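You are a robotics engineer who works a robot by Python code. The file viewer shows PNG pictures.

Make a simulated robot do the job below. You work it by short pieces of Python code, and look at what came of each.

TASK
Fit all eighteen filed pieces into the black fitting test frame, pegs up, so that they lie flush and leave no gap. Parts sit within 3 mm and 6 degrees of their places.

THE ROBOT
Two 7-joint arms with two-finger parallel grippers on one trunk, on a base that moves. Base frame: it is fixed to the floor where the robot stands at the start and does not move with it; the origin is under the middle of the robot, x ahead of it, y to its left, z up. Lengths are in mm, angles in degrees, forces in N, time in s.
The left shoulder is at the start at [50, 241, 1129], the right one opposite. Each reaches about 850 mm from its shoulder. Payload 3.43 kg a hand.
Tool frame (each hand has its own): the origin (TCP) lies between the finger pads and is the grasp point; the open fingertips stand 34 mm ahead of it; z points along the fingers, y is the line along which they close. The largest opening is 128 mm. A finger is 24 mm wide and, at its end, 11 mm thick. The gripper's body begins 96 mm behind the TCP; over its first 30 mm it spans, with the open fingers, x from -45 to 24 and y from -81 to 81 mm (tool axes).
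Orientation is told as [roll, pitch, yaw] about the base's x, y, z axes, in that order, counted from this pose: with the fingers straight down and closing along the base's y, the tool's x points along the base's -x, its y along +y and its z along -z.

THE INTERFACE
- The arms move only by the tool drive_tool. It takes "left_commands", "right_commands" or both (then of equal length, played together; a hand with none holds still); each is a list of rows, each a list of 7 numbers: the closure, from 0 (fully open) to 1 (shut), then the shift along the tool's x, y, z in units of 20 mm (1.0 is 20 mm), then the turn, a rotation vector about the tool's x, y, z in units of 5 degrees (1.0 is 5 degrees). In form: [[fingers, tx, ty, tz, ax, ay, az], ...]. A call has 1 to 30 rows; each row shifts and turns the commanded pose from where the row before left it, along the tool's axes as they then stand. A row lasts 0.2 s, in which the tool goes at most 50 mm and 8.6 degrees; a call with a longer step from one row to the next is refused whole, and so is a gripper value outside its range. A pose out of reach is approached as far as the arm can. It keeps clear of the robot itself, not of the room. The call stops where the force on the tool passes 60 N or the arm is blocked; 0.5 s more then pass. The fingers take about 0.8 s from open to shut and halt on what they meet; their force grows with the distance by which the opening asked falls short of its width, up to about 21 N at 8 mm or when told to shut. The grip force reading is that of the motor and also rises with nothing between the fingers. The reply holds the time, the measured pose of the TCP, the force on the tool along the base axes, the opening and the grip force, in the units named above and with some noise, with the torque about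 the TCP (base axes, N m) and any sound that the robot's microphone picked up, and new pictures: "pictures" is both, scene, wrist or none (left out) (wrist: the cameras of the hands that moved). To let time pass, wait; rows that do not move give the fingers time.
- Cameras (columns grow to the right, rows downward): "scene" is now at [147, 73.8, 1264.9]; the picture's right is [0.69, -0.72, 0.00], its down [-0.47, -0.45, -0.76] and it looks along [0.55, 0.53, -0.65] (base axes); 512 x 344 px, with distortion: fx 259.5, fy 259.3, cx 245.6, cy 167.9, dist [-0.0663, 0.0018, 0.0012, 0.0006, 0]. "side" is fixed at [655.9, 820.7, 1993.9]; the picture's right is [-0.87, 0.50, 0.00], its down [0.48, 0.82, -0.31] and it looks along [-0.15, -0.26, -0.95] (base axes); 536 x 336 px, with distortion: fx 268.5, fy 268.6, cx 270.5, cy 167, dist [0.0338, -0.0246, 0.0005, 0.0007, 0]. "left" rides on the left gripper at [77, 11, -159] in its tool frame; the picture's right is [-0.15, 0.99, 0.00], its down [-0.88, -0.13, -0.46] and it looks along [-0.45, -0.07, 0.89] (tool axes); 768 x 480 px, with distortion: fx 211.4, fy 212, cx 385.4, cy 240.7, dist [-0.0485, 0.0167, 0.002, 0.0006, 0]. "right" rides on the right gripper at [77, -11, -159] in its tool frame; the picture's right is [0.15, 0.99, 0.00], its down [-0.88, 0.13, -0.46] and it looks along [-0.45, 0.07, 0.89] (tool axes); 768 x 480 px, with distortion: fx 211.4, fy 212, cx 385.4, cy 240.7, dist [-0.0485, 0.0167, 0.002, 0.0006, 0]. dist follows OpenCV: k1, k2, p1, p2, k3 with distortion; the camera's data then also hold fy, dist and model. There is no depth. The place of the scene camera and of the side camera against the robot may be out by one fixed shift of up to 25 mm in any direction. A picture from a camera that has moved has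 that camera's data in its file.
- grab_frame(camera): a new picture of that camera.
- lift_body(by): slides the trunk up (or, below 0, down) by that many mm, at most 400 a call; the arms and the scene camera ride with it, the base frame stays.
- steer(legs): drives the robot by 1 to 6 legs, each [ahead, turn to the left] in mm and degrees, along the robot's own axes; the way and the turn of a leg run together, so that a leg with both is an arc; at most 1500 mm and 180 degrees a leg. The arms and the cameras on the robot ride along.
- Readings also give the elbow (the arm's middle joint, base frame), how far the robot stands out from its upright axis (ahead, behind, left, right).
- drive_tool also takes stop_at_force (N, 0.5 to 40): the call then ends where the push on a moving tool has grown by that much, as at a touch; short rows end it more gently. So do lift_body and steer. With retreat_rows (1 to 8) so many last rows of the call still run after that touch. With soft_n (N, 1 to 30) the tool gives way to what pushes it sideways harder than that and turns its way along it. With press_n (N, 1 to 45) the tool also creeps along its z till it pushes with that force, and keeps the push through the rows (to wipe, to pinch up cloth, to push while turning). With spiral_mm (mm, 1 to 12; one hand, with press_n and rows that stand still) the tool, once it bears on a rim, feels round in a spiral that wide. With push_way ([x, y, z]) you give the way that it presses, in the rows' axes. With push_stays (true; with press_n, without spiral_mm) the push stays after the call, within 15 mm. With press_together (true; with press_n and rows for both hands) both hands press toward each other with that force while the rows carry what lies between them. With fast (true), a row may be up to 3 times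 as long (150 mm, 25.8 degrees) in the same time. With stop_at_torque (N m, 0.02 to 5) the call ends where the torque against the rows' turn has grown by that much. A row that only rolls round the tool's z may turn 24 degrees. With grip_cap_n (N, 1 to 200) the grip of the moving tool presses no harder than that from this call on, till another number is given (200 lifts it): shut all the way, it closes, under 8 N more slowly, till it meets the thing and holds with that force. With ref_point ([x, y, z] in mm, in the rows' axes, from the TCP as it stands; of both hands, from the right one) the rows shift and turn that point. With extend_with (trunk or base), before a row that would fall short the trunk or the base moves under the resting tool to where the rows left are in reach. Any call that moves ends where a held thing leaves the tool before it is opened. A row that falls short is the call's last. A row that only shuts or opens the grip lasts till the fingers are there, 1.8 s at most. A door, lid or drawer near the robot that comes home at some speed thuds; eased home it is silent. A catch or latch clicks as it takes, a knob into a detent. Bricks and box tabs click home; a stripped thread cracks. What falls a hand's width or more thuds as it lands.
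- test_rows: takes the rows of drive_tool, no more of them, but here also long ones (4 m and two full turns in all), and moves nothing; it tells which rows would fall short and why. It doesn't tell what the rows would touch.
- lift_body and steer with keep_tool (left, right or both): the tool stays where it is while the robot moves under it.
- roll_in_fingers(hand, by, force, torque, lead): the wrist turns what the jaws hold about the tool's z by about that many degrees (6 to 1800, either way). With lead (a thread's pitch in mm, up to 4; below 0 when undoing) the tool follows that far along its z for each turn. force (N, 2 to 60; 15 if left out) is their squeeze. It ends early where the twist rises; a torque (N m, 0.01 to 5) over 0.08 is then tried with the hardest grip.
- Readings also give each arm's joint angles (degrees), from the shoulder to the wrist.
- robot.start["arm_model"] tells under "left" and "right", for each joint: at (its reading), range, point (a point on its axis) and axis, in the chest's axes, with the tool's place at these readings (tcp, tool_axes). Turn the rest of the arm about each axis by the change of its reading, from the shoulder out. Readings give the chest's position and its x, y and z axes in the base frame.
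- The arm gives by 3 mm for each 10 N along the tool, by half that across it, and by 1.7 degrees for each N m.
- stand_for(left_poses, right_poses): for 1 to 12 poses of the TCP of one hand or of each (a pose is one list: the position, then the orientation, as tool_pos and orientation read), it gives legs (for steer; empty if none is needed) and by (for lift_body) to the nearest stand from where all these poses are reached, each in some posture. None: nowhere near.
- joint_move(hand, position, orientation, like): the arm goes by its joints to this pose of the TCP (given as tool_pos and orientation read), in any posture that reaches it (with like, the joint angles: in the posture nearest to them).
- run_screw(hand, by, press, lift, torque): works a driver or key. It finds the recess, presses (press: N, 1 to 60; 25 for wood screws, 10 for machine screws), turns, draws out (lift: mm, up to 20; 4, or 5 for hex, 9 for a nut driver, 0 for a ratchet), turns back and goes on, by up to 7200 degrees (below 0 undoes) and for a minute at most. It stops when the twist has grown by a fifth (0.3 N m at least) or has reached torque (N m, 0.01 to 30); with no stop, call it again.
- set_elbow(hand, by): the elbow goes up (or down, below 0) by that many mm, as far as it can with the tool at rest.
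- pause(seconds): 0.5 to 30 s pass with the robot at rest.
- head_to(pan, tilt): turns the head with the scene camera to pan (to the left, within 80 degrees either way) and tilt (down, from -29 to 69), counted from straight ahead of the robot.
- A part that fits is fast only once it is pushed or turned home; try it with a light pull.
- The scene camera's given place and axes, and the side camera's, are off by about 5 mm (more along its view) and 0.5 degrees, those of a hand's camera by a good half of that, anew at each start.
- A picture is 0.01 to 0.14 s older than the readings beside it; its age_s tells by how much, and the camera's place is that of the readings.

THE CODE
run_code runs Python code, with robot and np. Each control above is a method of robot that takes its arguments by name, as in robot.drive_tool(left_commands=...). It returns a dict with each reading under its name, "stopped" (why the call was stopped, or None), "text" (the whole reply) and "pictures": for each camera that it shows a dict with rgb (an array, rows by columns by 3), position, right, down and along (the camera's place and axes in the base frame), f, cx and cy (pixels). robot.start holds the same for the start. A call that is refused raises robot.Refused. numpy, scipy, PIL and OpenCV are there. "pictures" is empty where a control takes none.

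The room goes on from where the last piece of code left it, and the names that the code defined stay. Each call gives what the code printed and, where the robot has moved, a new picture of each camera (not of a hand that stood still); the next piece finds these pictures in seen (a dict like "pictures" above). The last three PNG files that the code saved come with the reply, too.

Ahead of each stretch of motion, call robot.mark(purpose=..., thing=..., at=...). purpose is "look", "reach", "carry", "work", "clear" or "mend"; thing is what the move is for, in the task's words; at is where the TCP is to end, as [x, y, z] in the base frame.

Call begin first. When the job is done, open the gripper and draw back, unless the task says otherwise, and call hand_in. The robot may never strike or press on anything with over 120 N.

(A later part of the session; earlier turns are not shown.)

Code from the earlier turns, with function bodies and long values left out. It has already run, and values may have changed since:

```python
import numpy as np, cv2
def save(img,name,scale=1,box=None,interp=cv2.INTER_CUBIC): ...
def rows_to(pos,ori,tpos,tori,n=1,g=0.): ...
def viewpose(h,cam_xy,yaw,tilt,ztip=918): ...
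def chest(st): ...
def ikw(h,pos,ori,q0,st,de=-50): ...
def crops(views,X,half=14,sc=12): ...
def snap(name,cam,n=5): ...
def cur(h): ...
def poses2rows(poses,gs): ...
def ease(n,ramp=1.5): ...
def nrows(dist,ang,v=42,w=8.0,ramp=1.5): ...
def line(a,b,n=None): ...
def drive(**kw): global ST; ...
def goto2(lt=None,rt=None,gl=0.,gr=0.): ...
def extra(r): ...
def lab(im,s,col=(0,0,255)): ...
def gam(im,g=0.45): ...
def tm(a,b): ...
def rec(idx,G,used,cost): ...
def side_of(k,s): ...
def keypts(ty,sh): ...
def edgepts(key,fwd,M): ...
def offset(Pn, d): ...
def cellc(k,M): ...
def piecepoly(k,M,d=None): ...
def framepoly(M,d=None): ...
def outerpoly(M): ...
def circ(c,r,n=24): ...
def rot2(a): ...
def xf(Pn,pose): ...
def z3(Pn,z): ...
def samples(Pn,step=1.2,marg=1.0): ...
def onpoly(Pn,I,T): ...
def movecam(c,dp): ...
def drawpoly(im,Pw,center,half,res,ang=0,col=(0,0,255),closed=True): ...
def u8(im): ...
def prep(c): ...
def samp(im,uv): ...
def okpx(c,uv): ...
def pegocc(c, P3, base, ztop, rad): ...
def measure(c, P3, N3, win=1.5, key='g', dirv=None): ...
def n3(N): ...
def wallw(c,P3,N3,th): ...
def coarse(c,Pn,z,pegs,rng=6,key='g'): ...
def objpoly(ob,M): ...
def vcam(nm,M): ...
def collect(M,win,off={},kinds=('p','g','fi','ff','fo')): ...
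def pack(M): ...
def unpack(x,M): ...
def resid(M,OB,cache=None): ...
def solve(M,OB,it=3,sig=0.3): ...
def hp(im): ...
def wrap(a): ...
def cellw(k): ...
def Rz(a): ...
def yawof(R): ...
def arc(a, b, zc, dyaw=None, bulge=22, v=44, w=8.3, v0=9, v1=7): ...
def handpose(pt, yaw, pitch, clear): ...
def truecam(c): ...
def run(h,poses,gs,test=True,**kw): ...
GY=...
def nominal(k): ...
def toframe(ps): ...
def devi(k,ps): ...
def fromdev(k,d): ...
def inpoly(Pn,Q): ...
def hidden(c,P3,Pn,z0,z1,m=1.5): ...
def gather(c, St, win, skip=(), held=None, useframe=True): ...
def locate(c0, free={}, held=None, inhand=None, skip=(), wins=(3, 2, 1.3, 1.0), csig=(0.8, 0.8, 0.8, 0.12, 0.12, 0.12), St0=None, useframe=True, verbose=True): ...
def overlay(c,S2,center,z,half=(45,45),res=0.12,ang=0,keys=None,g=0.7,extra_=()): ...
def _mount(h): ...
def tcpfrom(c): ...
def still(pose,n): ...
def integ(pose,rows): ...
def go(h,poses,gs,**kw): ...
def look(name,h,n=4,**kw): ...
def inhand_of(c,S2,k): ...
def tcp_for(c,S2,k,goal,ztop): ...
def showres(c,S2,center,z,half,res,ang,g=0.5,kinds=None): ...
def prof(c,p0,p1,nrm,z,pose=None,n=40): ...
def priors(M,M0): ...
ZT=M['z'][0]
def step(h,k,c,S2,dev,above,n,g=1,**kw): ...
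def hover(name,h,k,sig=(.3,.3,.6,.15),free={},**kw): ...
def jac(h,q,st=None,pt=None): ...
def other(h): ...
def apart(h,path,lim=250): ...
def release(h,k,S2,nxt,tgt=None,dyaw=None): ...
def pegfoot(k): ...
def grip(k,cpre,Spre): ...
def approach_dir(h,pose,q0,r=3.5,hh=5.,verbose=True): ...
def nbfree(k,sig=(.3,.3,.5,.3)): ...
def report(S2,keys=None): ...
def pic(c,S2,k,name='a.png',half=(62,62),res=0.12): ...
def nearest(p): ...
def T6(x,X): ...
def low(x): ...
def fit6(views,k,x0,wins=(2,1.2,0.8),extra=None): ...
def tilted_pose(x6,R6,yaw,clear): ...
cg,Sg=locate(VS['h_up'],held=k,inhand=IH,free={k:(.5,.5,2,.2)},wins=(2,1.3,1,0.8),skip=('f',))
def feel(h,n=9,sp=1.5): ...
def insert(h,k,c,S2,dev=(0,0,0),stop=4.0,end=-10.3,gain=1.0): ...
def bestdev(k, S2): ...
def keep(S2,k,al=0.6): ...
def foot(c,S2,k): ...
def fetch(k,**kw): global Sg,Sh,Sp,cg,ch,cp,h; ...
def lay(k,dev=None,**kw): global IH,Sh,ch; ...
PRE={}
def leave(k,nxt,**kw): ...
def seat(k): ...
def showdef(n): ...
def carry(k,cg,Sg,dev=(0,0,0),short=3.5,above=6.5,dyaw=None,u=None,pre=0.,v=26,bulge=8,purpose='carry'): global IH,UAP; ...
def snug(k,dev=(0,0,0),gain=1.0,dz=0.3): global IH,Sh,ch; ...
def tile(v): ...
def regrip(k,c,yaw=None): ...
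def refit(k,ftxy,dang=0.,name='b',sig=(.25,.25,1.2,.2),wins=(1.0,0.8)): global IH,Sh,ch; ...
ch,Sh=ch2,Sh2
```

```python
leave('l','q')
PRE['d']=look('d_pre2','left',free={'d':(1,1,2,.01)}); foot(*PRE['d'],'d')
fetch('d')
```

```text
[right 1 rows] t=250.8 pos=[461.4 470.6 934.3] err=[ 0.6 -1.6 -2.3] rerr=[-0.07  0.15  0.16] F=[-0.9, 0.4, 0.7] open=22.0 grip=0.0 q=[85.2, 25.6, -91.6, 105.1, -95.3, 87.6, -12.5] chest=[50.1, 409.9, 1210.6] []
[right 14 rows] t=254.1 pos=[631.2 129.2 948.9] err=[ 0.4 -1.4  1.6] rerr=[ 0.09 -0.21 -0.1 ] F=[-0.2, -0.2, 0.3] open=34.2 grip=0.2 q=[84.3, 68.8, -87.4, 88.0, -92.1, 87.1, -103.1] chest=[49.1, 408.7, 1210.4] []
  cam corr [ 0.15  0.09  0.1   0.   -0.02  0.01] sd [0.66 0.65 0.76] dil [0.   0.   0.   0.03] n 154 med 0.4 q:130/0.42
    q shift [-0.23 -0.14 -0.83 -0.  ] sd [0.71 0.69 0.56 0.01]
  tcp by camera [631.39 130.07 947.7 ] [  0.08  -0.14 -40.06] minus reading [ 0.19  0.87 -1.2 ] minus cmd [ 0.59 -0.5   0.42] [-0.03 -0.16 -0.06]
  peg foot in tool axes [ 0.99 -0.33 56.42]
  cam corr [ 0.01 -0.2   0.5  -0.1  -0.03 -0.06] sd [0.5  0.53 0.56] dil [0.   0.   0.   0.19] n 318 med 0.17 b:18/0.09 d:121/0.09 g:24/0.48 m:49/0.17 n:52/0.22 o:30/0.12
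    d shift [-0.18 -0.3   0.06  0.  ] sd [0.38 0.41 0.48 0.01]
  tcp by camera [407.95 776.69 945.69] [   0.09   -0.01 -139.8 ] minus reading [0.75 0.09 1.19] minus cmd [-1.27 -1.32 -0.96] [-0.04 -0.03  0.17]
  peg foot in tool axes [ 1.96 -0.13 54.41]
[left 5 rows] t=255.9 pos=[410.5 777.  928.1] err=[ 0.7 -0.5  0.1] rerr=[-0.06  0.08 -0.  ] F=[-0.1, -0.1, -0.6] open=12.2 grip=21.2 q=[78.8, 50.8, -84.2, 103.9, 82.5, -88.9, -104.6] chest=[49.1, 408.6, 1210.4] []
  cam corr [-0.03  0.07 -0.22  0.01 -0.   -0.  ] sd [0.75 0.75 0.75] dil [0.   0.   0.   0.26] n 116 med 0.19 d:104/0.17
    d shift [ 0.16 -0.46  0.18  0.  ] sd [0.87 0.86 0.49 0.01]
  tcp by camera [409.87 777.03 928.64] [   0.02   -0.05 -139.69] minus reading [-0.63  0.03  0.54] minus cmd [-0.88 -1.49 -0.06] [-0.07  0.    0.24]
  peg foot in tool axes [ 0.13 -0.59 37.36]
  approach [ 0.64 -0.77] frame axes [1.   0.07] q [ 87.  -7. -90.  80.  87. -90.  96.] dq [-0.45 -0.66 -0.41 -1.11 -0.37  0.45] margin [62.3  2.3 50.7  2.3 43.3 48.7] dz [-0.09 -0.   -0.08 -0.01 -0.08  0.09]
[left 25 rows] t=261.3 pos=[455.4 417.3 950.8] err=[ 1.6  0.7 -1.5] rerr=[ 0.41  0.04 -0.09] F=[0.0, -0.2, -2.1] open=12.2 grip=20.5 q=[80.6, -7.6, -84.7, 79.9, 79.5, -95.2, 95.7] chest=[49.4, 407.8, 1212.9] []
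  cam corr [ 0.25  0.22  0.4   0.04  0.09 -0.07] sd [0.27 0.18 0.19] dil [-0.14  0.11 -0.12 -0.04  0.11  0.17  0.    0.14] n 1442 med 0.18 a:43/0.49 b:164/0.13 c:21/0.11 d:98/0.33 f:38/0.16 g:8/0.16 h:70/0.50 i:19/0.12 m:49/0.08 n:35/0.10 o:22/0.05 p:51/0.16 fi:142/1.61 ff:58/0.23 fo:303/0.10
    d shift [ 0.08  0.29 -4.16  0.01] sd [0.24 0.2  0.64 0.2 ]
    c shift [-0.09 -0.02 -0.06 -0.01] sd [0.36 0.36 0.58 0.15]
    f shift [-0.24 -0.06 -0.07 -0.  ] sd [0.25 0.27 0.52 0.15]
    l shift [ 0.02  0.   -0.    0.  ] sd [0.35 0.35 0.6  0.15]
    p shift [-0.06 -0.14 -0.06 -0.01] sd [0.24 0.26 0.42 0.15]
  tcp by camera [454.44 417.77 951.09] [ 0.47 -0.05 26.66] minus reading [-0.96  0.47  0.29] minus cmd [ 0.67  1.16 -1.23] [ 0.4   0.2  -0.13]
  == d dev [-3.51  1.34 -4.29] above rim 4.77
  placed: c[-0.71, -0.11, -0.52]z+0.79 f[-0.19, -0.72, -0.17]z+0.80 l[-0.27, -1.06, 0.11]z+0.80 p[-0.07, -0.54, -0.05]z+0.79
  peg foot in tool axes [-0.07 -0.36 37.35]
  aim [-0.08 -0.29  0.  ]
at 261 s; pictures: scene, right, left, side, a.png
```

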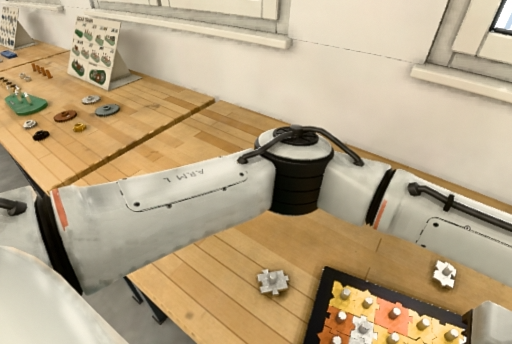

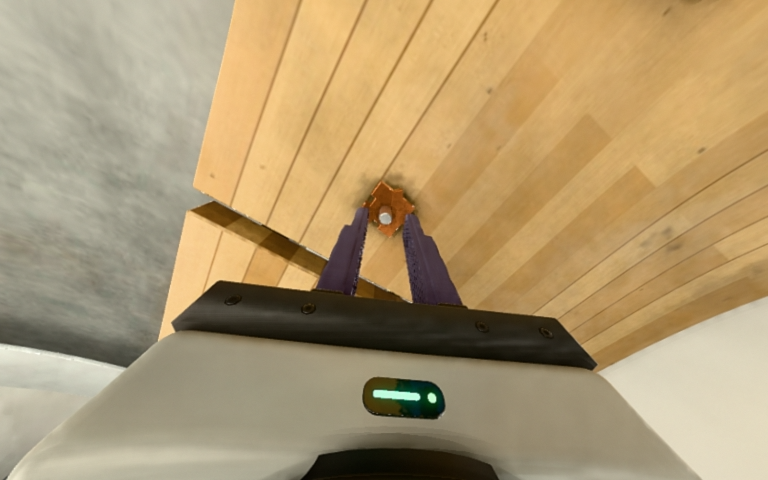

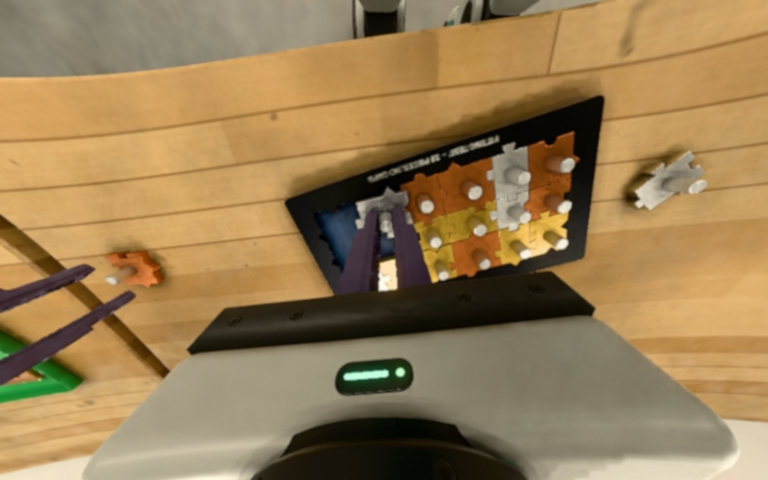

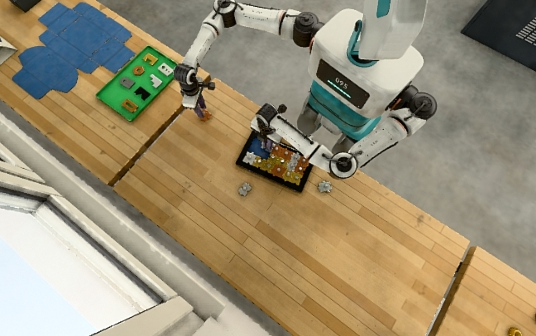

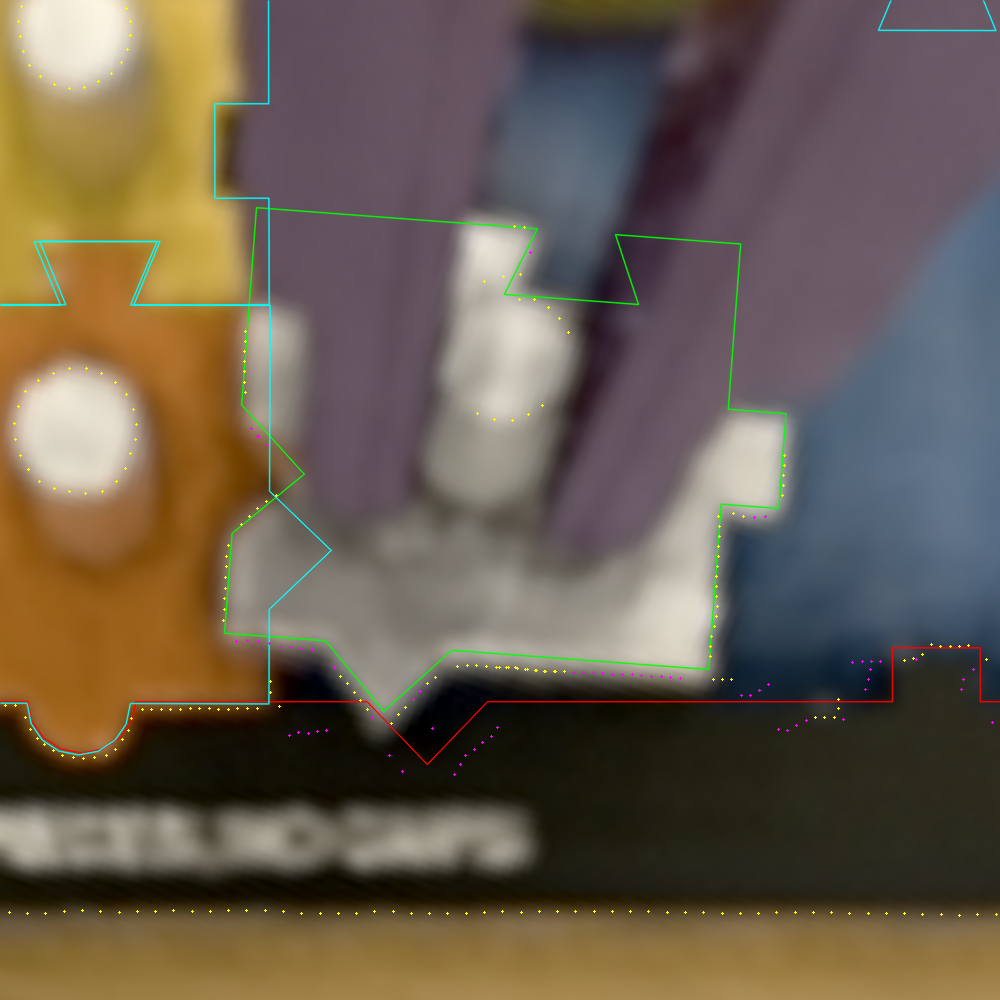

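```python
p,R=tcpfrom(ch); ft=R.T@(np.r_[Sh['d']['pose'][:2],Sh['d']['z']]-p)
refit('d',ft[:2],sig=(.6,.4,2,.3),wins=(2,1.3,1.0,0.8))
Sy={k:dict(v) for k,v in Sg.items()}
save(overlay(cg,Sg,Sg['d']['pose'][:2],ZT,(45,45),0.1,ang=Sg['d']['pose'][2],keys=['d']),'b.png')
```

```text
cam corr [ 0.26  0.22  0.39  0.04  0.09 -0.07] sd [0.27 0.18 0.19] dil [-0.14  0.11 -0.11 -0.06  0.11  0.18  0.    0.14] n 1443 med 0.18 a:43/0.47 b:164/0.13 c:21/0.11 d:98/0.35 f:38/0.16 g:8/0.15 h:70/0.49 i:19/0.11 m:49/0.07 n:35/0.09 o:22/0.06 p:51/0.16 fi:143/1.66 ff:58/0.25 fo:303/0.11
    d shift [ 0.06  0.03 -0.09  0.01] sd [0.26 0.19 0.6  0.29]
    c shift [-0.09 -0.02 -0.06 -0.01] sd [0.36 0.36 0.58 0.15]
    f shift [-0.24 -0.06 -0.06 -0.  ] sd [0.25 0.27 0.52 0.15]
    l shift [ 0.02  0.   -0.    0.  ] sd [0.35 0.35 0.6  0.15]
    p shift [-0.06 -0.14 -0.05 -0.01] sd [0.24 0.26 0.42 0.15]
  tcp by camera [454.45 417.77 951.08] [ 0.47 -0.05 26.66] minus reading [-0.95  0.47  0.28] minus cmd [ 0.51  0.87 -0.93] [ 0.3   0.15 -0.1 ]
  == d dev [-3.5   1.42 -4.37] above rim 4.77
  peg foot in tool axes [-0.14 -0.36 37.34]
at 261 s; pictures: a.png, b.png
```

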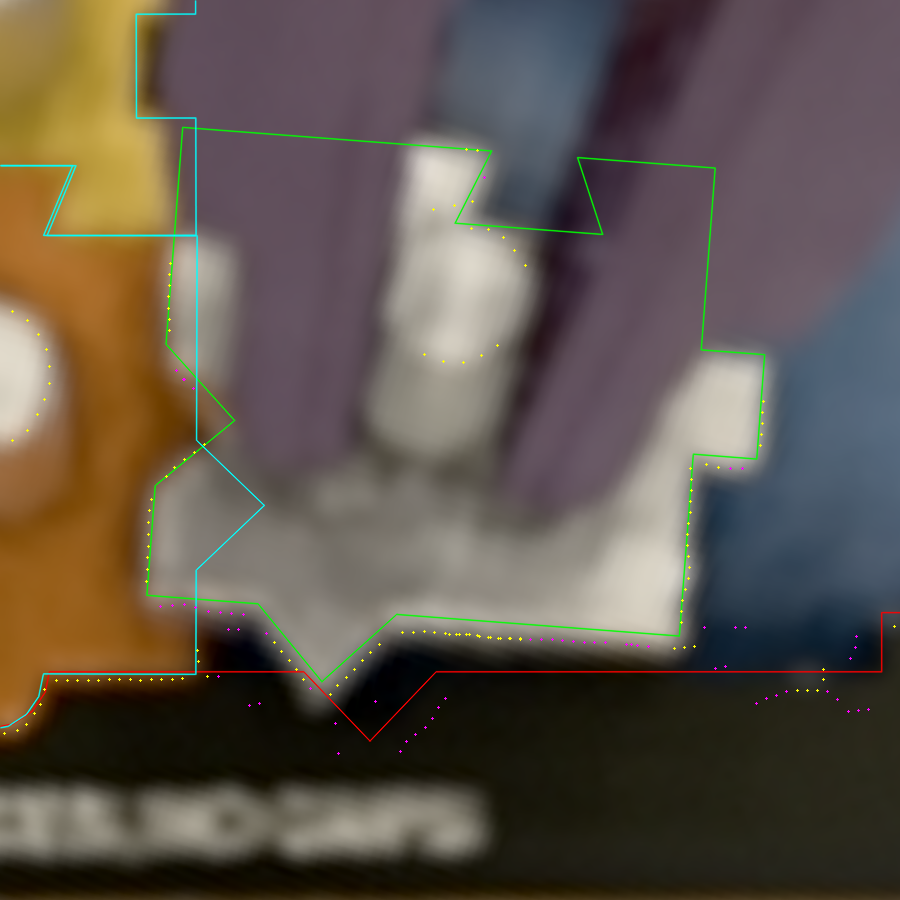

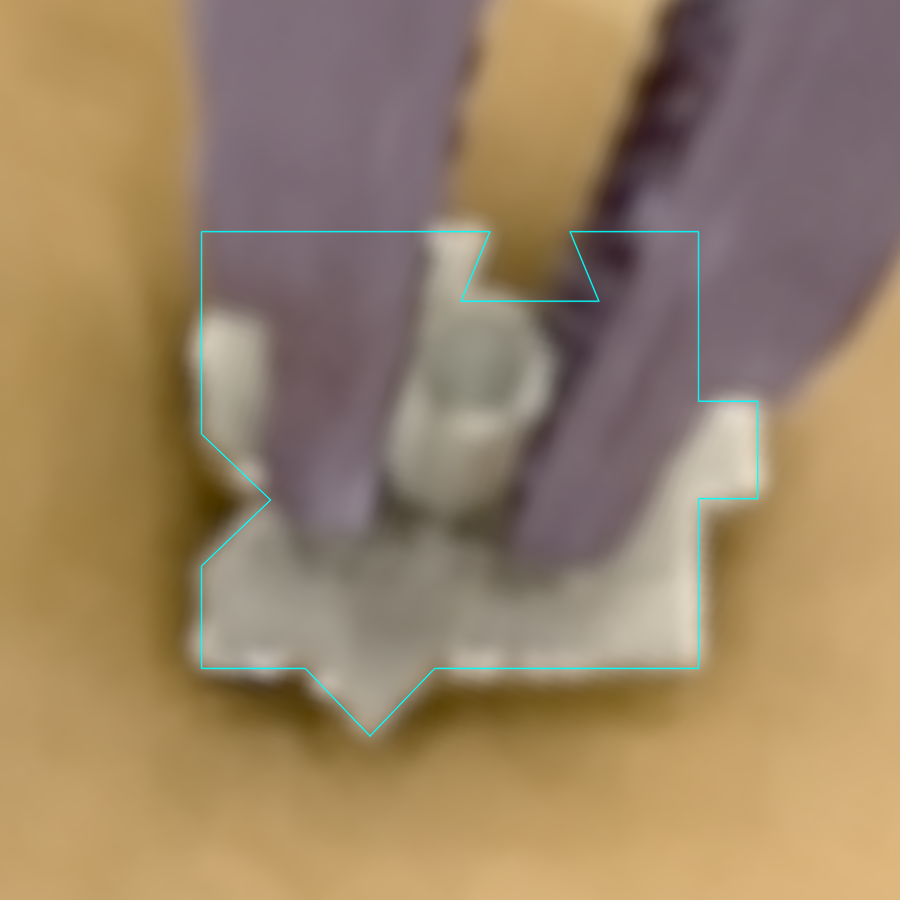

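```python
print(seat('d'))
```

```text
insert: correction [ 3.42 -1.7   4.37] from 4.77
STOPPED stopped in row 9 (left hand): the force on the tool changed by as much as was asked; the commanded pose now lies on the row's line, as far along as the tool got
[left 12 rows] t=263.6 pos=[456.  414.3 945.7] err=[0.9 0.3 9.7] rerr=[ 0.07 -0.25  0.16] F=[0.5, 2.2, -2.6] open=12.2 grip=21.1 q=[80.0, -8.6, -84.9, 78.8, 78.6, -95.1, 100.1] chest=[49.6, 407.9, 1212.8] ["stopped in row 9 (left hand): the force on the tool changed by as much as was asked; the commanded pose now lies on the row's line, as far along as the tool got"]
  cam corr [ 1.01  0.15  0.23  0.06  0.07 -0.13] sd [0.29 0.21 0.2 ] dil [-0.14  0.17 -0.04 -0.09  0.09  0.17  0.03  0.12] n 1266 med 0.19 a:43/0.44 b:122/0.20 c:22/0.14 d:97/0.24 f:36/0.14 h:63/0.46 i:19/0.07 l:7/0.58 m:46/0.05 p:51/0.10 fi:119/0.77 ff:64/0.21 fo:284/0.10
    d shift [ 0.1   0.05 -0.24  0.01] sd [0.18 0.16 0.49 0.15]
    c shift [-0.05  0.   -0.05 -0.  ] sd [0.28 0.27 0.49 0.1 ]
    f shift [-0.11 -0.05 -0.07 -0.  ] sd [0.22 0.22 0.44 0.1 ]
    l shift [-0.01 -0.05 -0.   -0.  ] sd [0.27 0.27 0.5  0.1 ]
    p shift [-0.04 -0.08 -0.02 -0.  ] sd [0.21 0.22 0.38 0.1 ]
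  tcp by camera [455.77 413.41 946.  ] [ 0.58 -0.35 31.2 ] minus reading [-0.23 -0.89  0.3 ] minus cmd [1.01 0.14 9.28] [ 0.48 -0.09  0.09]
  == d dev [ 0.74  0.22 -0.08] above rim -0.3
  placed: c[-0.72, -0.12, -0.55]z+0.80 f[-0.18, -0.75, -0.2]z+0.80 l[-0.24, -1.1, 0.11]z+0.80 p[-0.05, -0.56, -0.04]z+0.80
height -0.2962748016115029
-0.2962748016115029
at 264 s; pictures: scene, left, side, b.png
```

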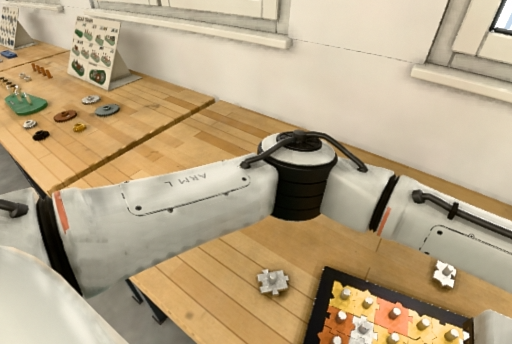

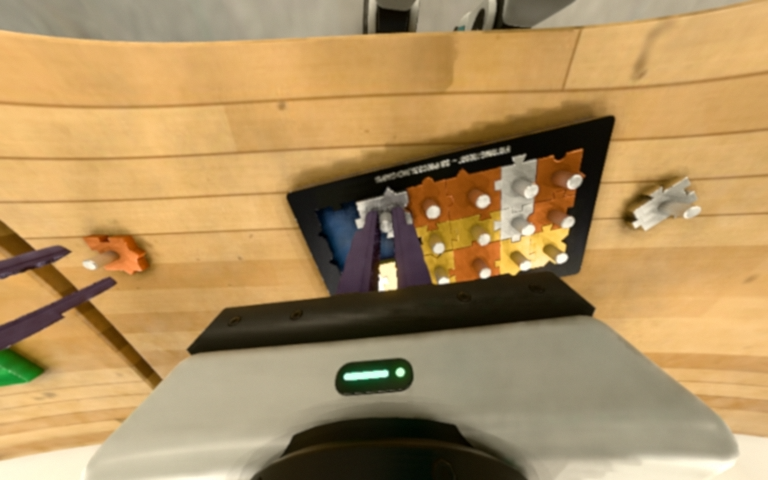

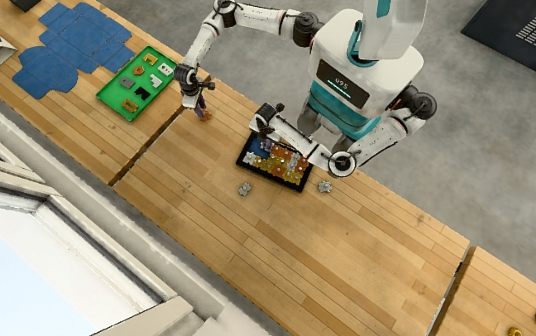

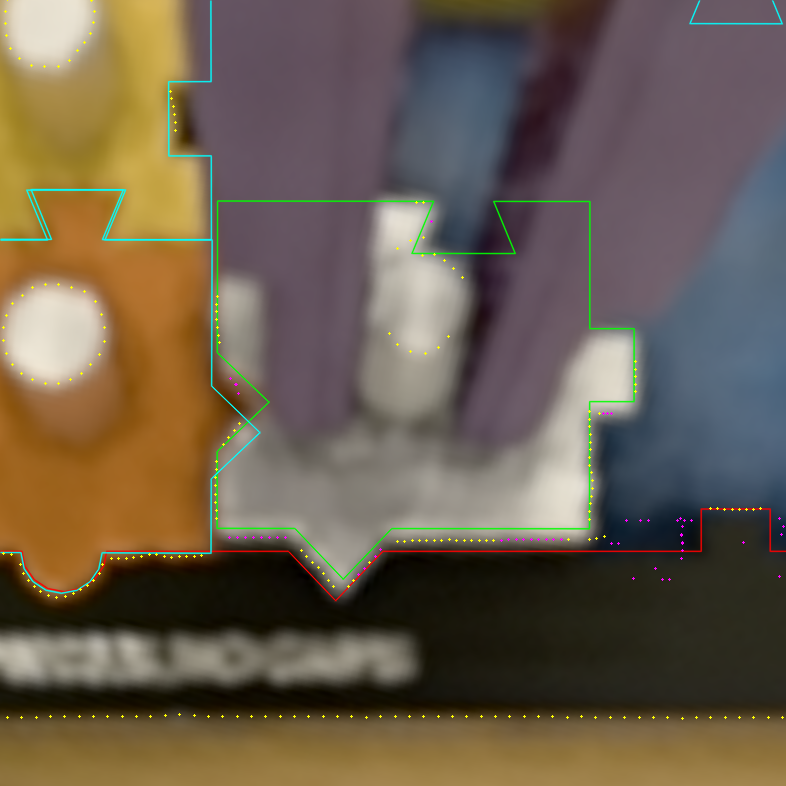

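```python
print(lay('d',dev=(-0.35,0.05,0),stop=9))
```

```text
insert: correction [-1.09 -0.17  0.08] from -0.3
STOPPED stopped in row 6 (left hand): the force on the tool changed by as much as was asked; the commanded pose now lies on the row's line, as far along as the tool got
[left 8 rows] t=265.3 pos=[455.2 414.2 946.8] err=[ 0.2  0.  10.8] rerr=[-0.57 -0.17  0.12] F=[1.8, 0.8, -0.2] open=12.2 grip=20.9 q=[79.7, -7.9, -84.5, 80.0, 78.5, -94.9, 100.7] chest=[49.4, 407.8, 1212.8] ["stopped in row 6 (left hand): the force on the tool changed by as much as was asked; the commanded pose now lies on the row's line, as far along as the tool got"]
  cam corr [ 1.54  0.56 -0.19  0.07 -0.02 -0.12] sd [0.29 0.2  0.2 ] dil [-0.11  0.24 -0.05 -0.04  0.04  0.12  0.    0.11] n 1250 med 0.18 a:43/0.58 b:134/0.19 c:22/0.17 d:97/0.38 f:35/0.15 h:64/0.55 i:19/0.06 m:34/0.05 p:51/0.10 fi:123/0.51 ff:64/0.23 fo:283/0.08
    d shift [ 0.09 -0.02  0.1   0.01] sd [0.18 0.16 0.49 0.15]
    c shift [-0.03 -0.04 -0.01 -0.  ] sd [0.28 0.25 0.49 0.1 ]
    f shift [-0.1  -0.05  0.05 -0.  ] sd [0.23 0.23 0.45 0.1 ]
    l shift [-0.02 -0.   -0.   -0.  ] sd [0.26 0.26 0.5  0.1 ]
    p shift [-0.06 -0.1  -0.01 -0.  ] sd [0.21 0.23 0.38 0.1 ]
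  tcp by camera [453.69 414.23 946.8 ] [ 0.04 -0.22 31.35] minus reading [-1.51  0.03  0.  ] minus cmd [-1.3   0.05 10.81] [-0.53 -0.17  0.07]
  == d dev [-0.74 -1.02  0.17] above rim 0.52
  placed: c[-0.7, -0.15, -0.54]z+0.80 f[-0.19, -0.81, -0.13]z+0.80 l[-0.26, -1.1, 0.11]z+0.80 p[-0.02, -0.63, -0.04]z+0.80
0.5181196453148686
at 265 s; pictures: scene, side, b.png
```

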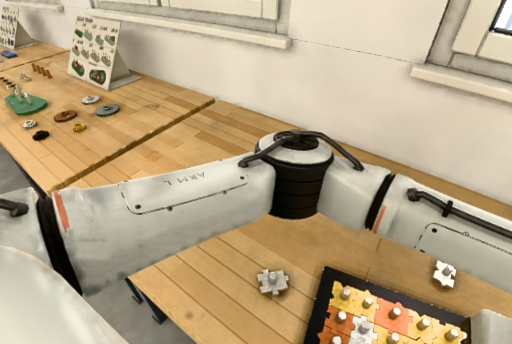

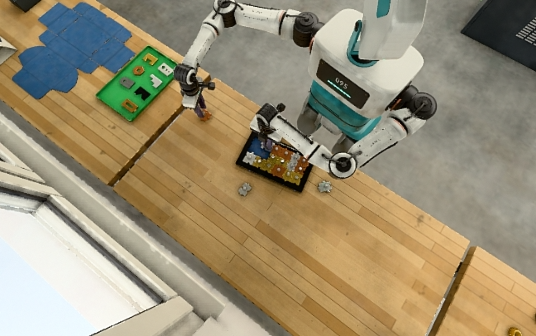

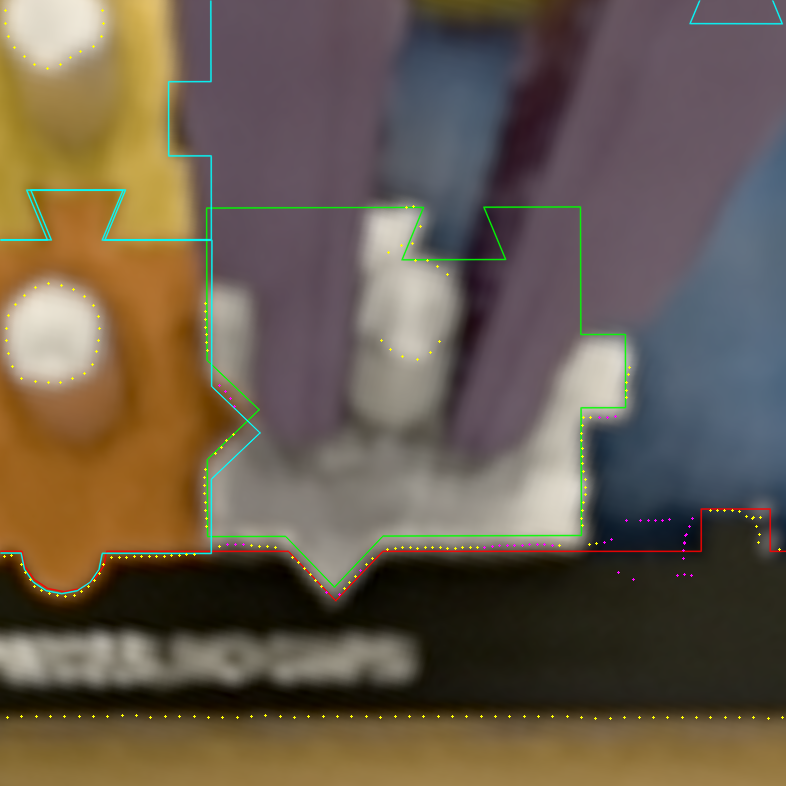

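```python
print(lay('d',dev=(-0.15,0.35,0),stop=9))
```

```text
insert: correction [ 0.59  1.37 -0.17] from 0.52
[left 9 rows] t=267.2 pos=[455.9 413.2 936.6] err=[ 0.8 -1.4  0.6] rerr=[-0.04 -0.    0.22] F=[1.3, -1.6, 2.1] open=12.2 grip=20.8 q=[78.8, -7.9, -85.2, 79.4, 77.6, -94.1, 100.2] chest=[49.2, 407.6, 1213.0] []
  cam corr [ 1.03 -0.11  1.01 -0.04  0.03 -0.06] sd [0.31 0.32 0.2 ] dil [-0.22  0.2  -0.11 -0.08  0.08  0.2   0.    0.08] n 1069 med 0.21 a:43/0.44 c:24/0.13 d:97/0.62 f:61/0.19 h:62/0.43 i:19/0.08 m:25/0.04 p:51/0.15 fi:123/0.43 ff:64/0.27 fo:277/0.09
    d shift [-0.08 -0.27 -0.07 -0.03] sd [0.18 0.16 0.49 0.15]
    c shift [-0.01  0.07 -0.04  0.  ] sd [0.28 0.27 0.49 0.1 ]
    f shift [ 0.04  0.02 -0.    0.  ] sd [0.19 0.23 0.42 0.1 ]
    l shift [ 0.02  0.04 -0.    0.  ] sd [0.27 0.28 0.5  0.1 ]
    p shift [-0.07  0.02  0.02  0.  ] sd [0.21 0.23 0.39 0.1 ]
  tcp by camera [455.13 414.43 937.28] [-0.02 -0.2  31.31] minus reading [-0.77  1.23  0.68] minus cmd [-0.02 -0.13  1.3 ] [-0.06 -0.01  0.13]
  == d dev [0.16 0.01 0.06] above rim -9.03
  placed: c[-0.77, -0.1, -0.58]z+0.80 f[-0.18, -0.72, -0.15]z+0.80 l[-0.28, -1.06, 0.11]z+0.80 p[-0.1, -0.63, -0.02]z+0.80
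-9.029884057936101
at 267 s; pictures: scene, left, side, b.png
```

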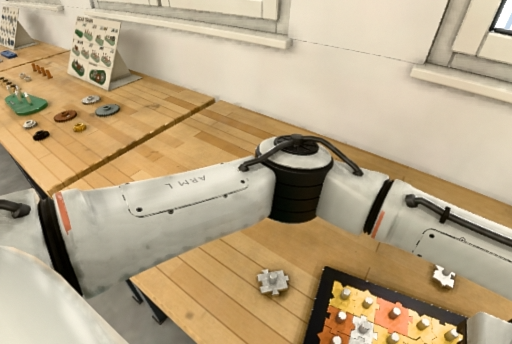

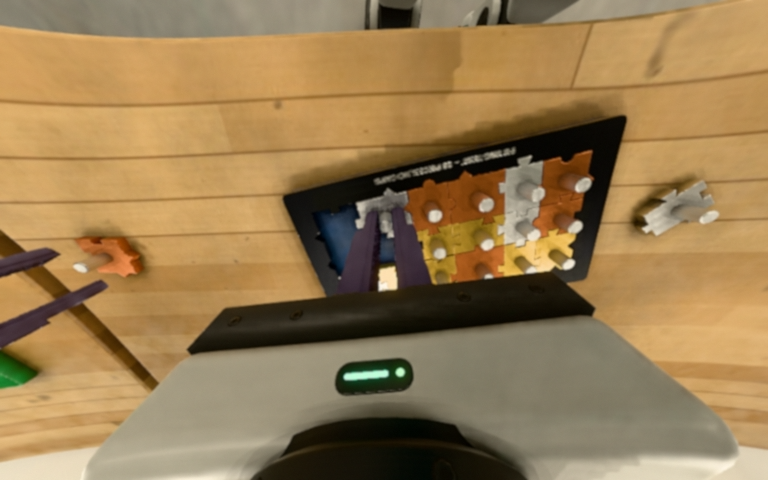

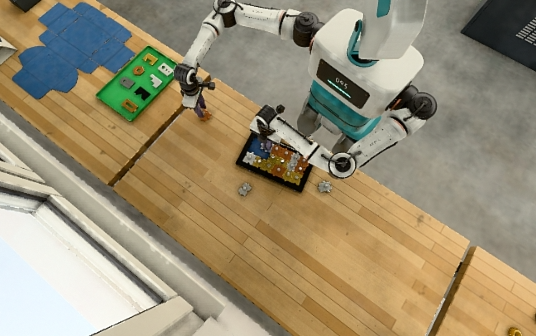

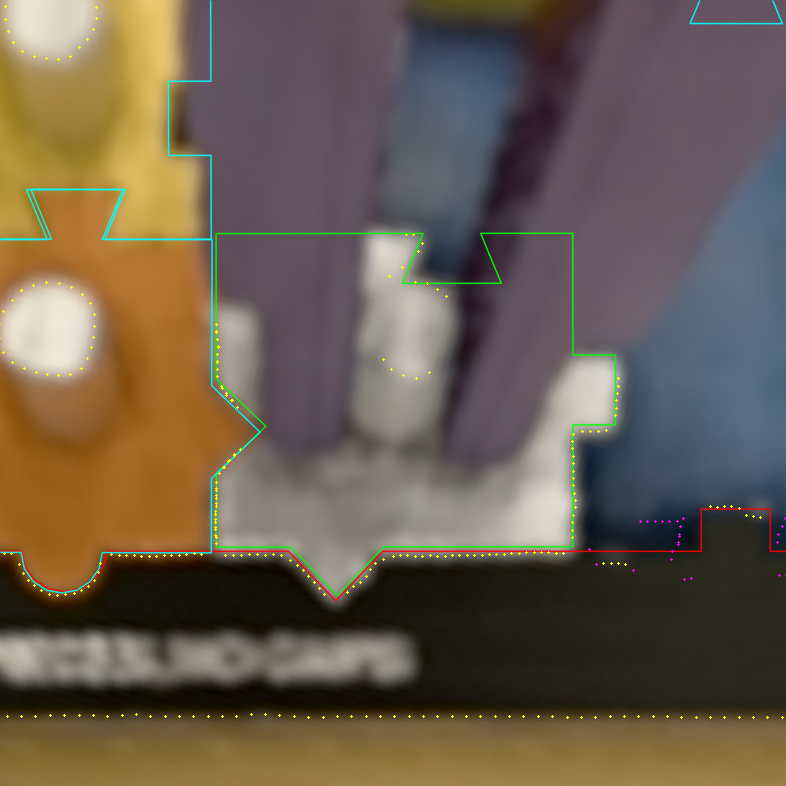

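```python
GY['b']=(-135,0)
leave('d','b')
fetch('b')
```

```text
[left 1 rows] t=268.4 pos=[455.8 413.4 936.8] err=[ 0.7 -1.1  0.5] rerr=[-0.08  0.09  0.19] F=[0.3, 0.4, 0.4] open=21.4 grip=0.1 q=[78.8, -7.9, -85.1, 79.2, 77.8, -94.2, 100.0] chest=[49.3, 407.7, 1212.9] []
[left 24 rows] t=273.7 pos=[330.6 689.1 944.9] err=[ 1.5 -1.6 -2.4] rerr=[-0.07  0.07 -0.2 ] F=[-0.2, -0.3, 0.6] open=34.2 grip=0.1 q=[80.1, 50.6, -85.5, 126.8, 83.1, -91.2, -77.0] chest=[49.5, 410.0, 1211.8] []
  cam corr [-0.67  0.41 -0.18  0.05  0.02 -0.04] sd [0.34 0.3  0.42] dil [-0.42  0.    0.    0.22] n 897 med 0.21 b:149/0.26 c:105/0.28 g:34/0.44 h:33/0.13 i:38/0.13 l:17/0.14 m:82/0.23 n:52/0.17 o:30/0.22 fo:117/0.13
    b shift [ 0.06 -0.57 -0.01  0.  ] sd [0.28 0.23 0.4  0.01]
  tcp by camera [330.3  689.13 945.22] [  -0.02    0.01 -135.21] minus reading [-0.3   0.03  0.32] minus cmd [ 1.24 -1.6  -2.06] [ 0.02  0.01 -0.21]
  peg foot in tool axes [-0.12 -1.55 53.94]
[left 5 rows] t=275.4 pos=[327.7 691.5 928.9] err=[-1.8  1.8  0.9] rerr=[-0.14  0.    0.01] F=[0.0, -0.7, 0.8] open=12.4 grip=21.5 q=[78.1, 50.8, -86.7, 126.4, 80.5, -89.7, -77.4] chest=[49.4, 410.1, 1211.9] []
  cam corr [ 0.96 -0.03  0.81 -0.02 -0.11  0.03] sd [0.34 0.3  0.42] dil [-0.46  0.    0.    0.07] n 693 med 0.25 b:123/0.23 g:34/0.42 h:22/0.08 i:38/0.17 l:17/0.25 m:82/0.20 n:52/0.70 o:30/0.34 fo:104/0.17
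    b shift [-0.24  0.03  0.41  0.  ] sd [0.29 0.27 0.45 0.01]
  tcp by camera [329.46 690.24 929.06] [   0.05   -0.04 -135.11] minus reading [ 1.76 -1.26  0.16] minus cmd [ 0.87 -0.69 -0.47] [-0.05  0.   -0.06]
  peg foot in tool axes [-0.43 -0.41 37.78]
  approach [ 0.71 -0.71] frame axes [0.99 0.15] q [ 86.  -6. -89.  74.  85. -90.  72.] dq [-0.44 -0.69 -0.37 -1.21 -0.34  0.47] margin [34.1  2.3 42.9  2.3 46.1 28.6] dz [-0.09 -0.   -0.07 -0.02 -0.07  0.09]
[left 22 rows] t=280.3 pos=[487.8 440.3 953.5] err=[2.2 0.5 0.8] rerr=[0.42 0.21 0.07] F=[-0.1, 0.3, -1.2] open=12.4 grip=20.8 q=[82.7, -6.3, -85.2, 74.0, 81.5, -93.7, 71.2] chest=[49.5, 410.1, 1211.7] []
  cam corr [ 1.35  0.14  0.23  0.01 -0.02 -0.07] sd [0.27 0.24 0.13] dil [-0.14  0.06 -0.04  0.01  0.06  0.15  0.    0.07  0.11  0.    0.12] n 1544 med 0.15 a:43/0.13 b:116/0.21 c:10/0.06 d:134/0.13 f:36/0.09 g:26/0.06 h:75/0.10 i:19/0.17 m:68/0.07 n:52/0.05 o:30/0.06 p:50/0.20 r:18/0.12 fi:125/0.55 ff:71/0.10 fo:350/0.08
    b shift [-0.21 -0.17 -0.75 -0.01] sd [0.18 0.21 0.52 0.2 ]
    c shift [ 0.07  0.05 -0.07  0.01] sd [0.35 0.38 0.57 0.15]
    d shift [-0.63 -0.04 -0.22 -0.01] sd [0.14 0.16 0.26 0.15]
    e shift [-0.04 -0.11  0.   -0.01] sd [0.32 0.34 0.6  0.15]
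    f shift [-0.01  0.05 -0.05  0.  ] sd [0.21 0.24 0.42 0.15]
    g shift [ 0.08  0.11 -0.02  0.01] sd [0.29 0.31 0.48 0.15]
    l shift [ 0.01  0.03 -0.    0.  ] sd [0.31 0.3  0.6  0.15]
    r shift [0.07 0.18 0.06 0.01] sd [0.34 0.33 0.56 0.15]
  tcp by camera [486.53 441.72 953.8 ] [0.39 0.19 9.09] minus reading [-1.27  1.42  0.3 ] minus cmd [0.98 1.88 1.06] [0.3  0.28 0.06]
  == b dev [-3.66  1.21 -0.7 ] above rim 7.04
  placed: c[-0.74, -0.03, -0.63]z+0.81 d[-0.18, -0.52, -0.16]z+0.79 e[-0.23, 0.05, 0.61]z+0.79 f[-0.22, -0.72, -0.2]z+0.80 g[-0.54, 0.2, -0.45]z+0.81 l[-0.3, -1.05, 0.11]z+0.80 r[-0.22, 0.15, -0.08]z+0.81
  peg foot in tool axes [-0.19 -0.55 37.8 ]
  aim [-0.37 -0.43  0.  ]
at 280 s; pictures: scene, left, side, a.png
```

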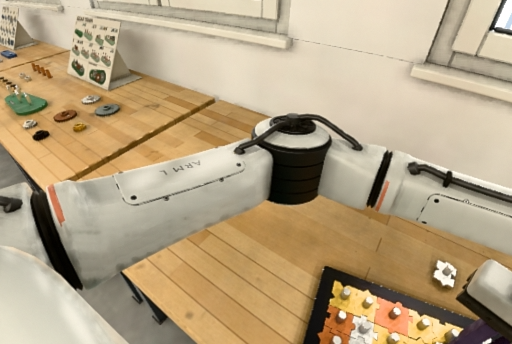

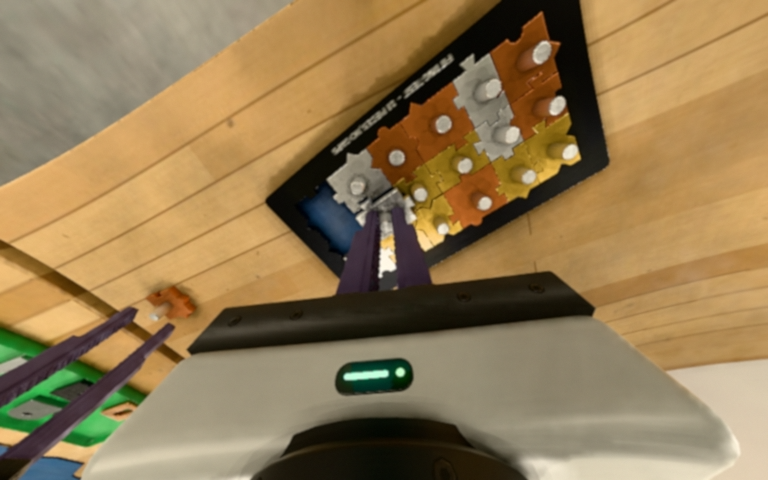

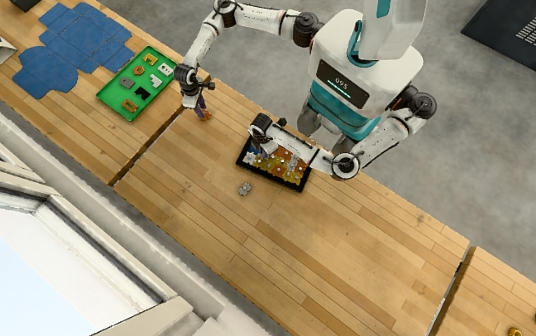

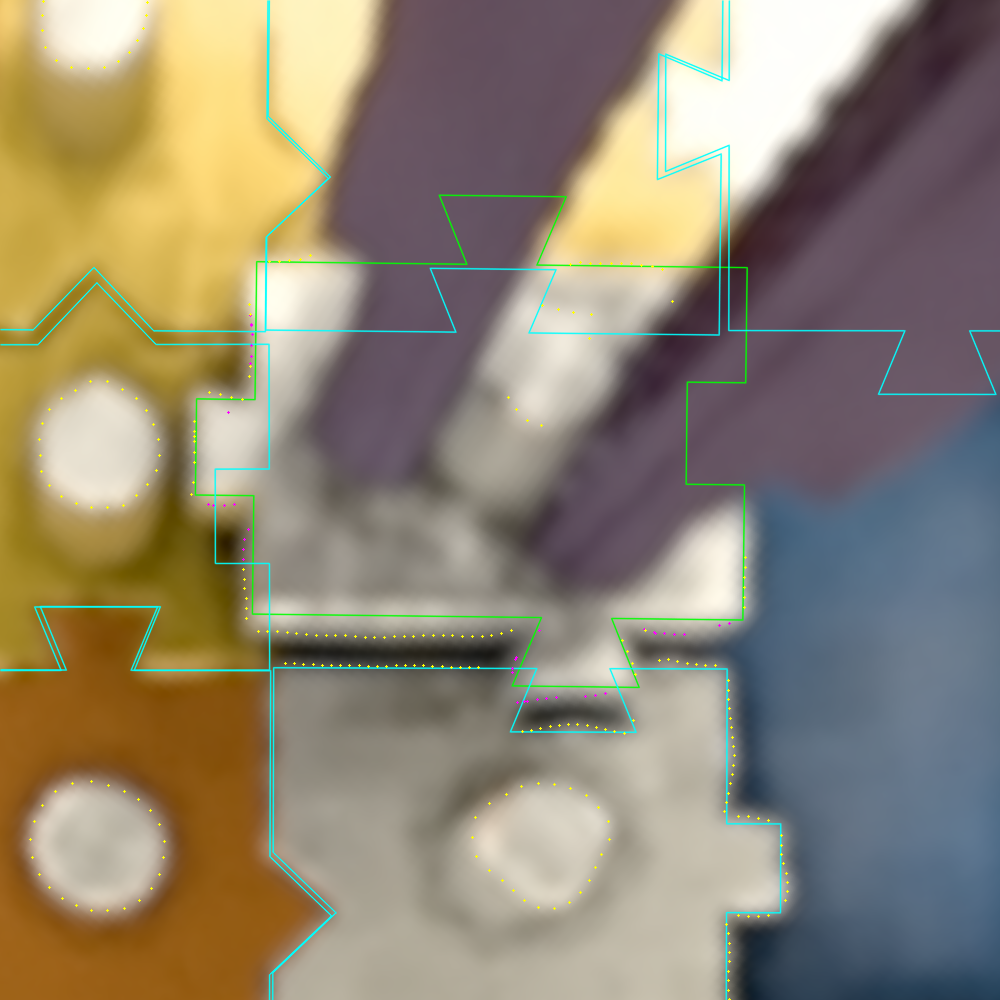

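```python
print(lay('b',dev=(-0.6,-0.4,-0.1),stop=8))
```

```text
insert: correction [ 3.06 -1.61  0.6 ] from 7.04
[left 12 rows] t=282.8 pos=[486.3 436.8 938.3] err=[-0.7 -1.5  1.8] rerr=[-0.05 -0.2   0.01] F=[1.0, 2.7, 1.3] open=12.4 grip=20.6 q=[81.1, -7.0, -86.3, 73.2, 80.0, -92.3, 71.6] chest=[49.3, 410.4, 1211.8] []
  cam corr [ 0.42  0.47  0.99  0.02  0.01 -0.05] sd [0.25 0.21 0.12] dil [-0.09 -0.11  0.03 -0.1  -0.05 -0.03  0.    0.05  0.05  0.08  0.09] n 1588 med 0.17 a:43/0.16 b:117/0.27 c:33/0.41 d:151/0.23 f:36/0.10 g:24/0.08 h:62/0.16 i:17/0.11 l:39/0.16 m:66/0.09 n:52/0.08 o:30/0.07 p:50/0.26 r:19/0.06 fi:120/0.87 ff:68/0.15 fo:340/0.08
    b shift [-0.04 -0.18  0.06 -0.01] sd [0.15 0.16 0.45 0.15]
    c shift [0.05 0.03 0.06 0.  ] sd [0.26 0.23 0.47 0.1 ]
    d shift [-0.38 -0.27  0.23 -0.01] sd [0.15 0.16 0.28 0.1 ]
    e shift [-0.05 -0.03  0.   -0.  ] sd [0.26 0.26 0.5  0.1 ]
    f shift [-0.    0.01 -0.01  0.  ] sd [0.19 0.21 0.42 0.1 ]
    g shift [ 0.04  0.02 -0.09  0.  ] sd [0.24 0.26 0.43 0.1 ]
    l shift [ 0.06 -0.02 -0.06  0.  ] sd [0.23 0.2  0.42 0.1 ]
    r shift [0.02 0.07 0.06 0.  ] sd [0.27 0.26 0.47 0.1 ]
  tcp by camera [486.56 437.83 937.7 ] [0.36 0.1  9.55] minus reading [ 0.26  1.03 -0.6 ] minus cmd [0.2  1.02 2.02] [ 0.21  0.11 -0.09]
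  == b dev [-0.34 -1.15 -0.18] above rim -9.07
  placed: c[-0.73, -0.01, -0.54]z+0.80 d[-0.06, -0.77, 0.16]z+0.79 e[-0.26, 0.03, 0.61]z+0.80 f[-0.22, -0.72, -0.18]z+0.80 g[-0.51, 0.2, -0.53]z+0.80 l[-0.24, -1.02, 0.06]z+0.80 r[-0.21, 0.15, -0.05]z+0.80
-9.068720236208492
at 283 s; pictures: scene, left, side, b.png
```

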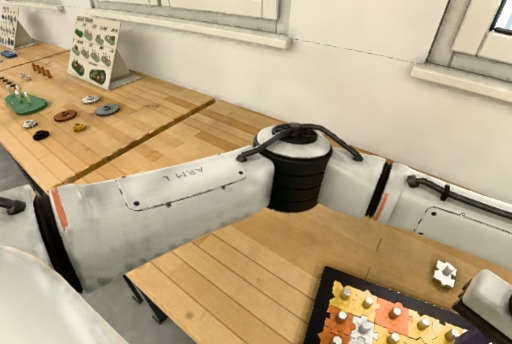

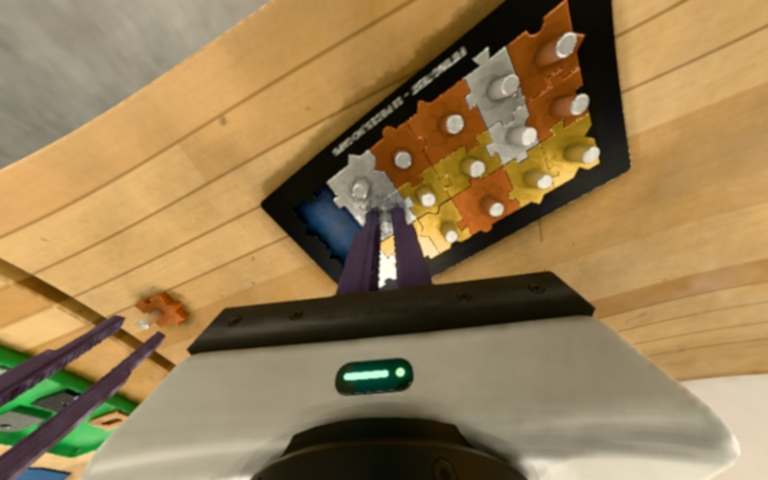

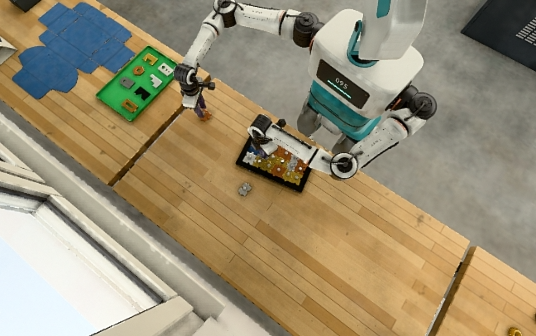

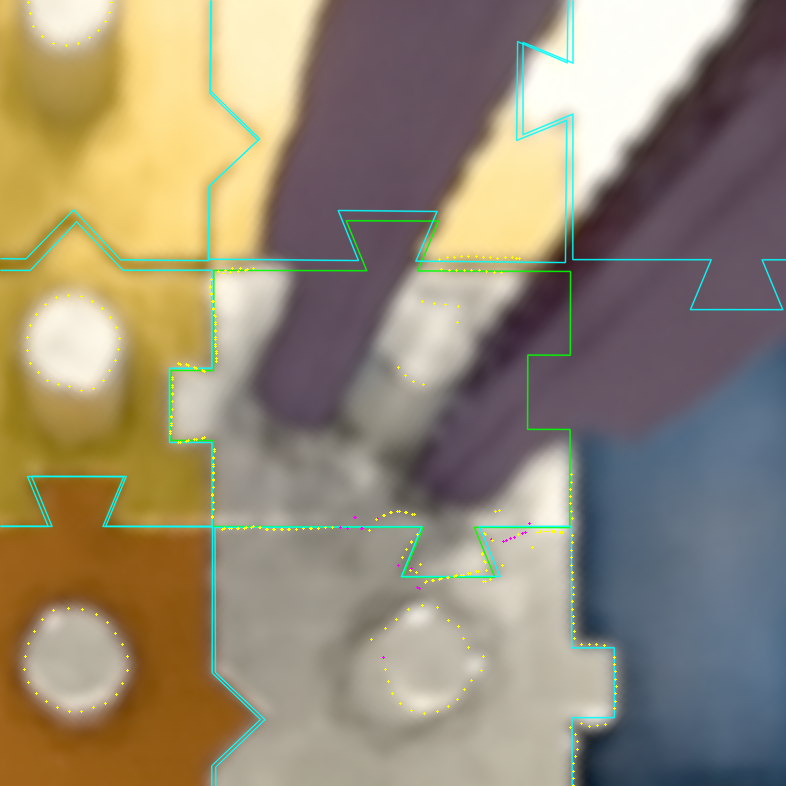

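```python
snug('b',(-0.3,-0.2,-0.18),gain=1.6,dz=0.5)
```

```text
[left 1 rows] t=283.2 pos=[486.4 436.9 938.3] err=[-1.3 -1.   1.6] rerr=[ 0.    0.06 -0.01] F=[-0.5, -0.8, 0.7] open=12.4 grip=21.4 q=[81.1, -6.9, -86.3, 73.2, 80.1, -92.3, 71.5] chest=[49.4, 410.1, 1211.7] []
  cam corr [ 1.06  1.23  0.33  0.07 -0.04  0.03] sd [0.24 0.21 0.12] dil [-0.07 -0.09  0.04 -0.12 -0.05 -0.03  0.    0.08  0.02  0.09  0.06] n 1592 med 0.16 a:43/0.15 b:119/0.17 c:33/0.33 d:151/0.19 f:36/0.09 g:24/0.07 h:63/0.15 i:17/0.04 l:39/0.12 m:66/0.09 n:52/0.10 o:30/0.09 p:50/0.26 r:19/0.09 fi:121/0.86 ff:68/0.19 fo:340/0.09
    b shift [-0.04 -0.1  -0.   -0.01] sd [0.15 0.16 0.42 0.15]
    c shift [0.05 0.01 0.06 0.  ] sd [0.25 0.23 0.47 0.1 ]
    d shift [-0.23 -0.15  0.12 -0.  ] sd [0.14 0.16 0.27 0.1 ]
    e shift [-0.04 -0.05  0.   -0.  ] sd [0.27 0.26 0.5  0.1 ]
    f shift [ 0.   -0.02  0.04  0.  ] sd [0.19 0.2  0.41 0.1 ]
    g shift [ 0.03  0.01 -0.09  0.  ] sd [0.24 0.26 0.43 0.1 ]
    l shift [ 0.02 -0.03 -0.05  0.  ] sd [0.23 0.19 0.42 0.1 ]
    r shift [0.01 0.04 0.05 0.  ] sd [0.27 0.26 0.47 0.1 ]
  tcp by camera [486.59 437.84 937.68] [0.31 0.14 9.55] minus reading [ 0.19  0.94 -0.62] minus cmd [-1.09 -0.07  0.99] [ 0.1   0.12 -0.07]
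  == b dev [-0.25 -1.26 -0.18] above rim -9.1
  placed: c[-0.72, 0.02, -0.51]z+0.80 d[-0.07, -0.86, 0.19]z+0.80 e[-0.24, -0.01, 0.61]z+0.80 f[-0.2, -0.73, -0.15]z+0.80 g[-0.51, 0.21, -0.58]z+0.80 l[-0.23, -1.04, 0.02]z+0.80 r[-0.23, 0.15, -0.02]z+0.80
at 283 s; pictures: scene, side, b.png
```

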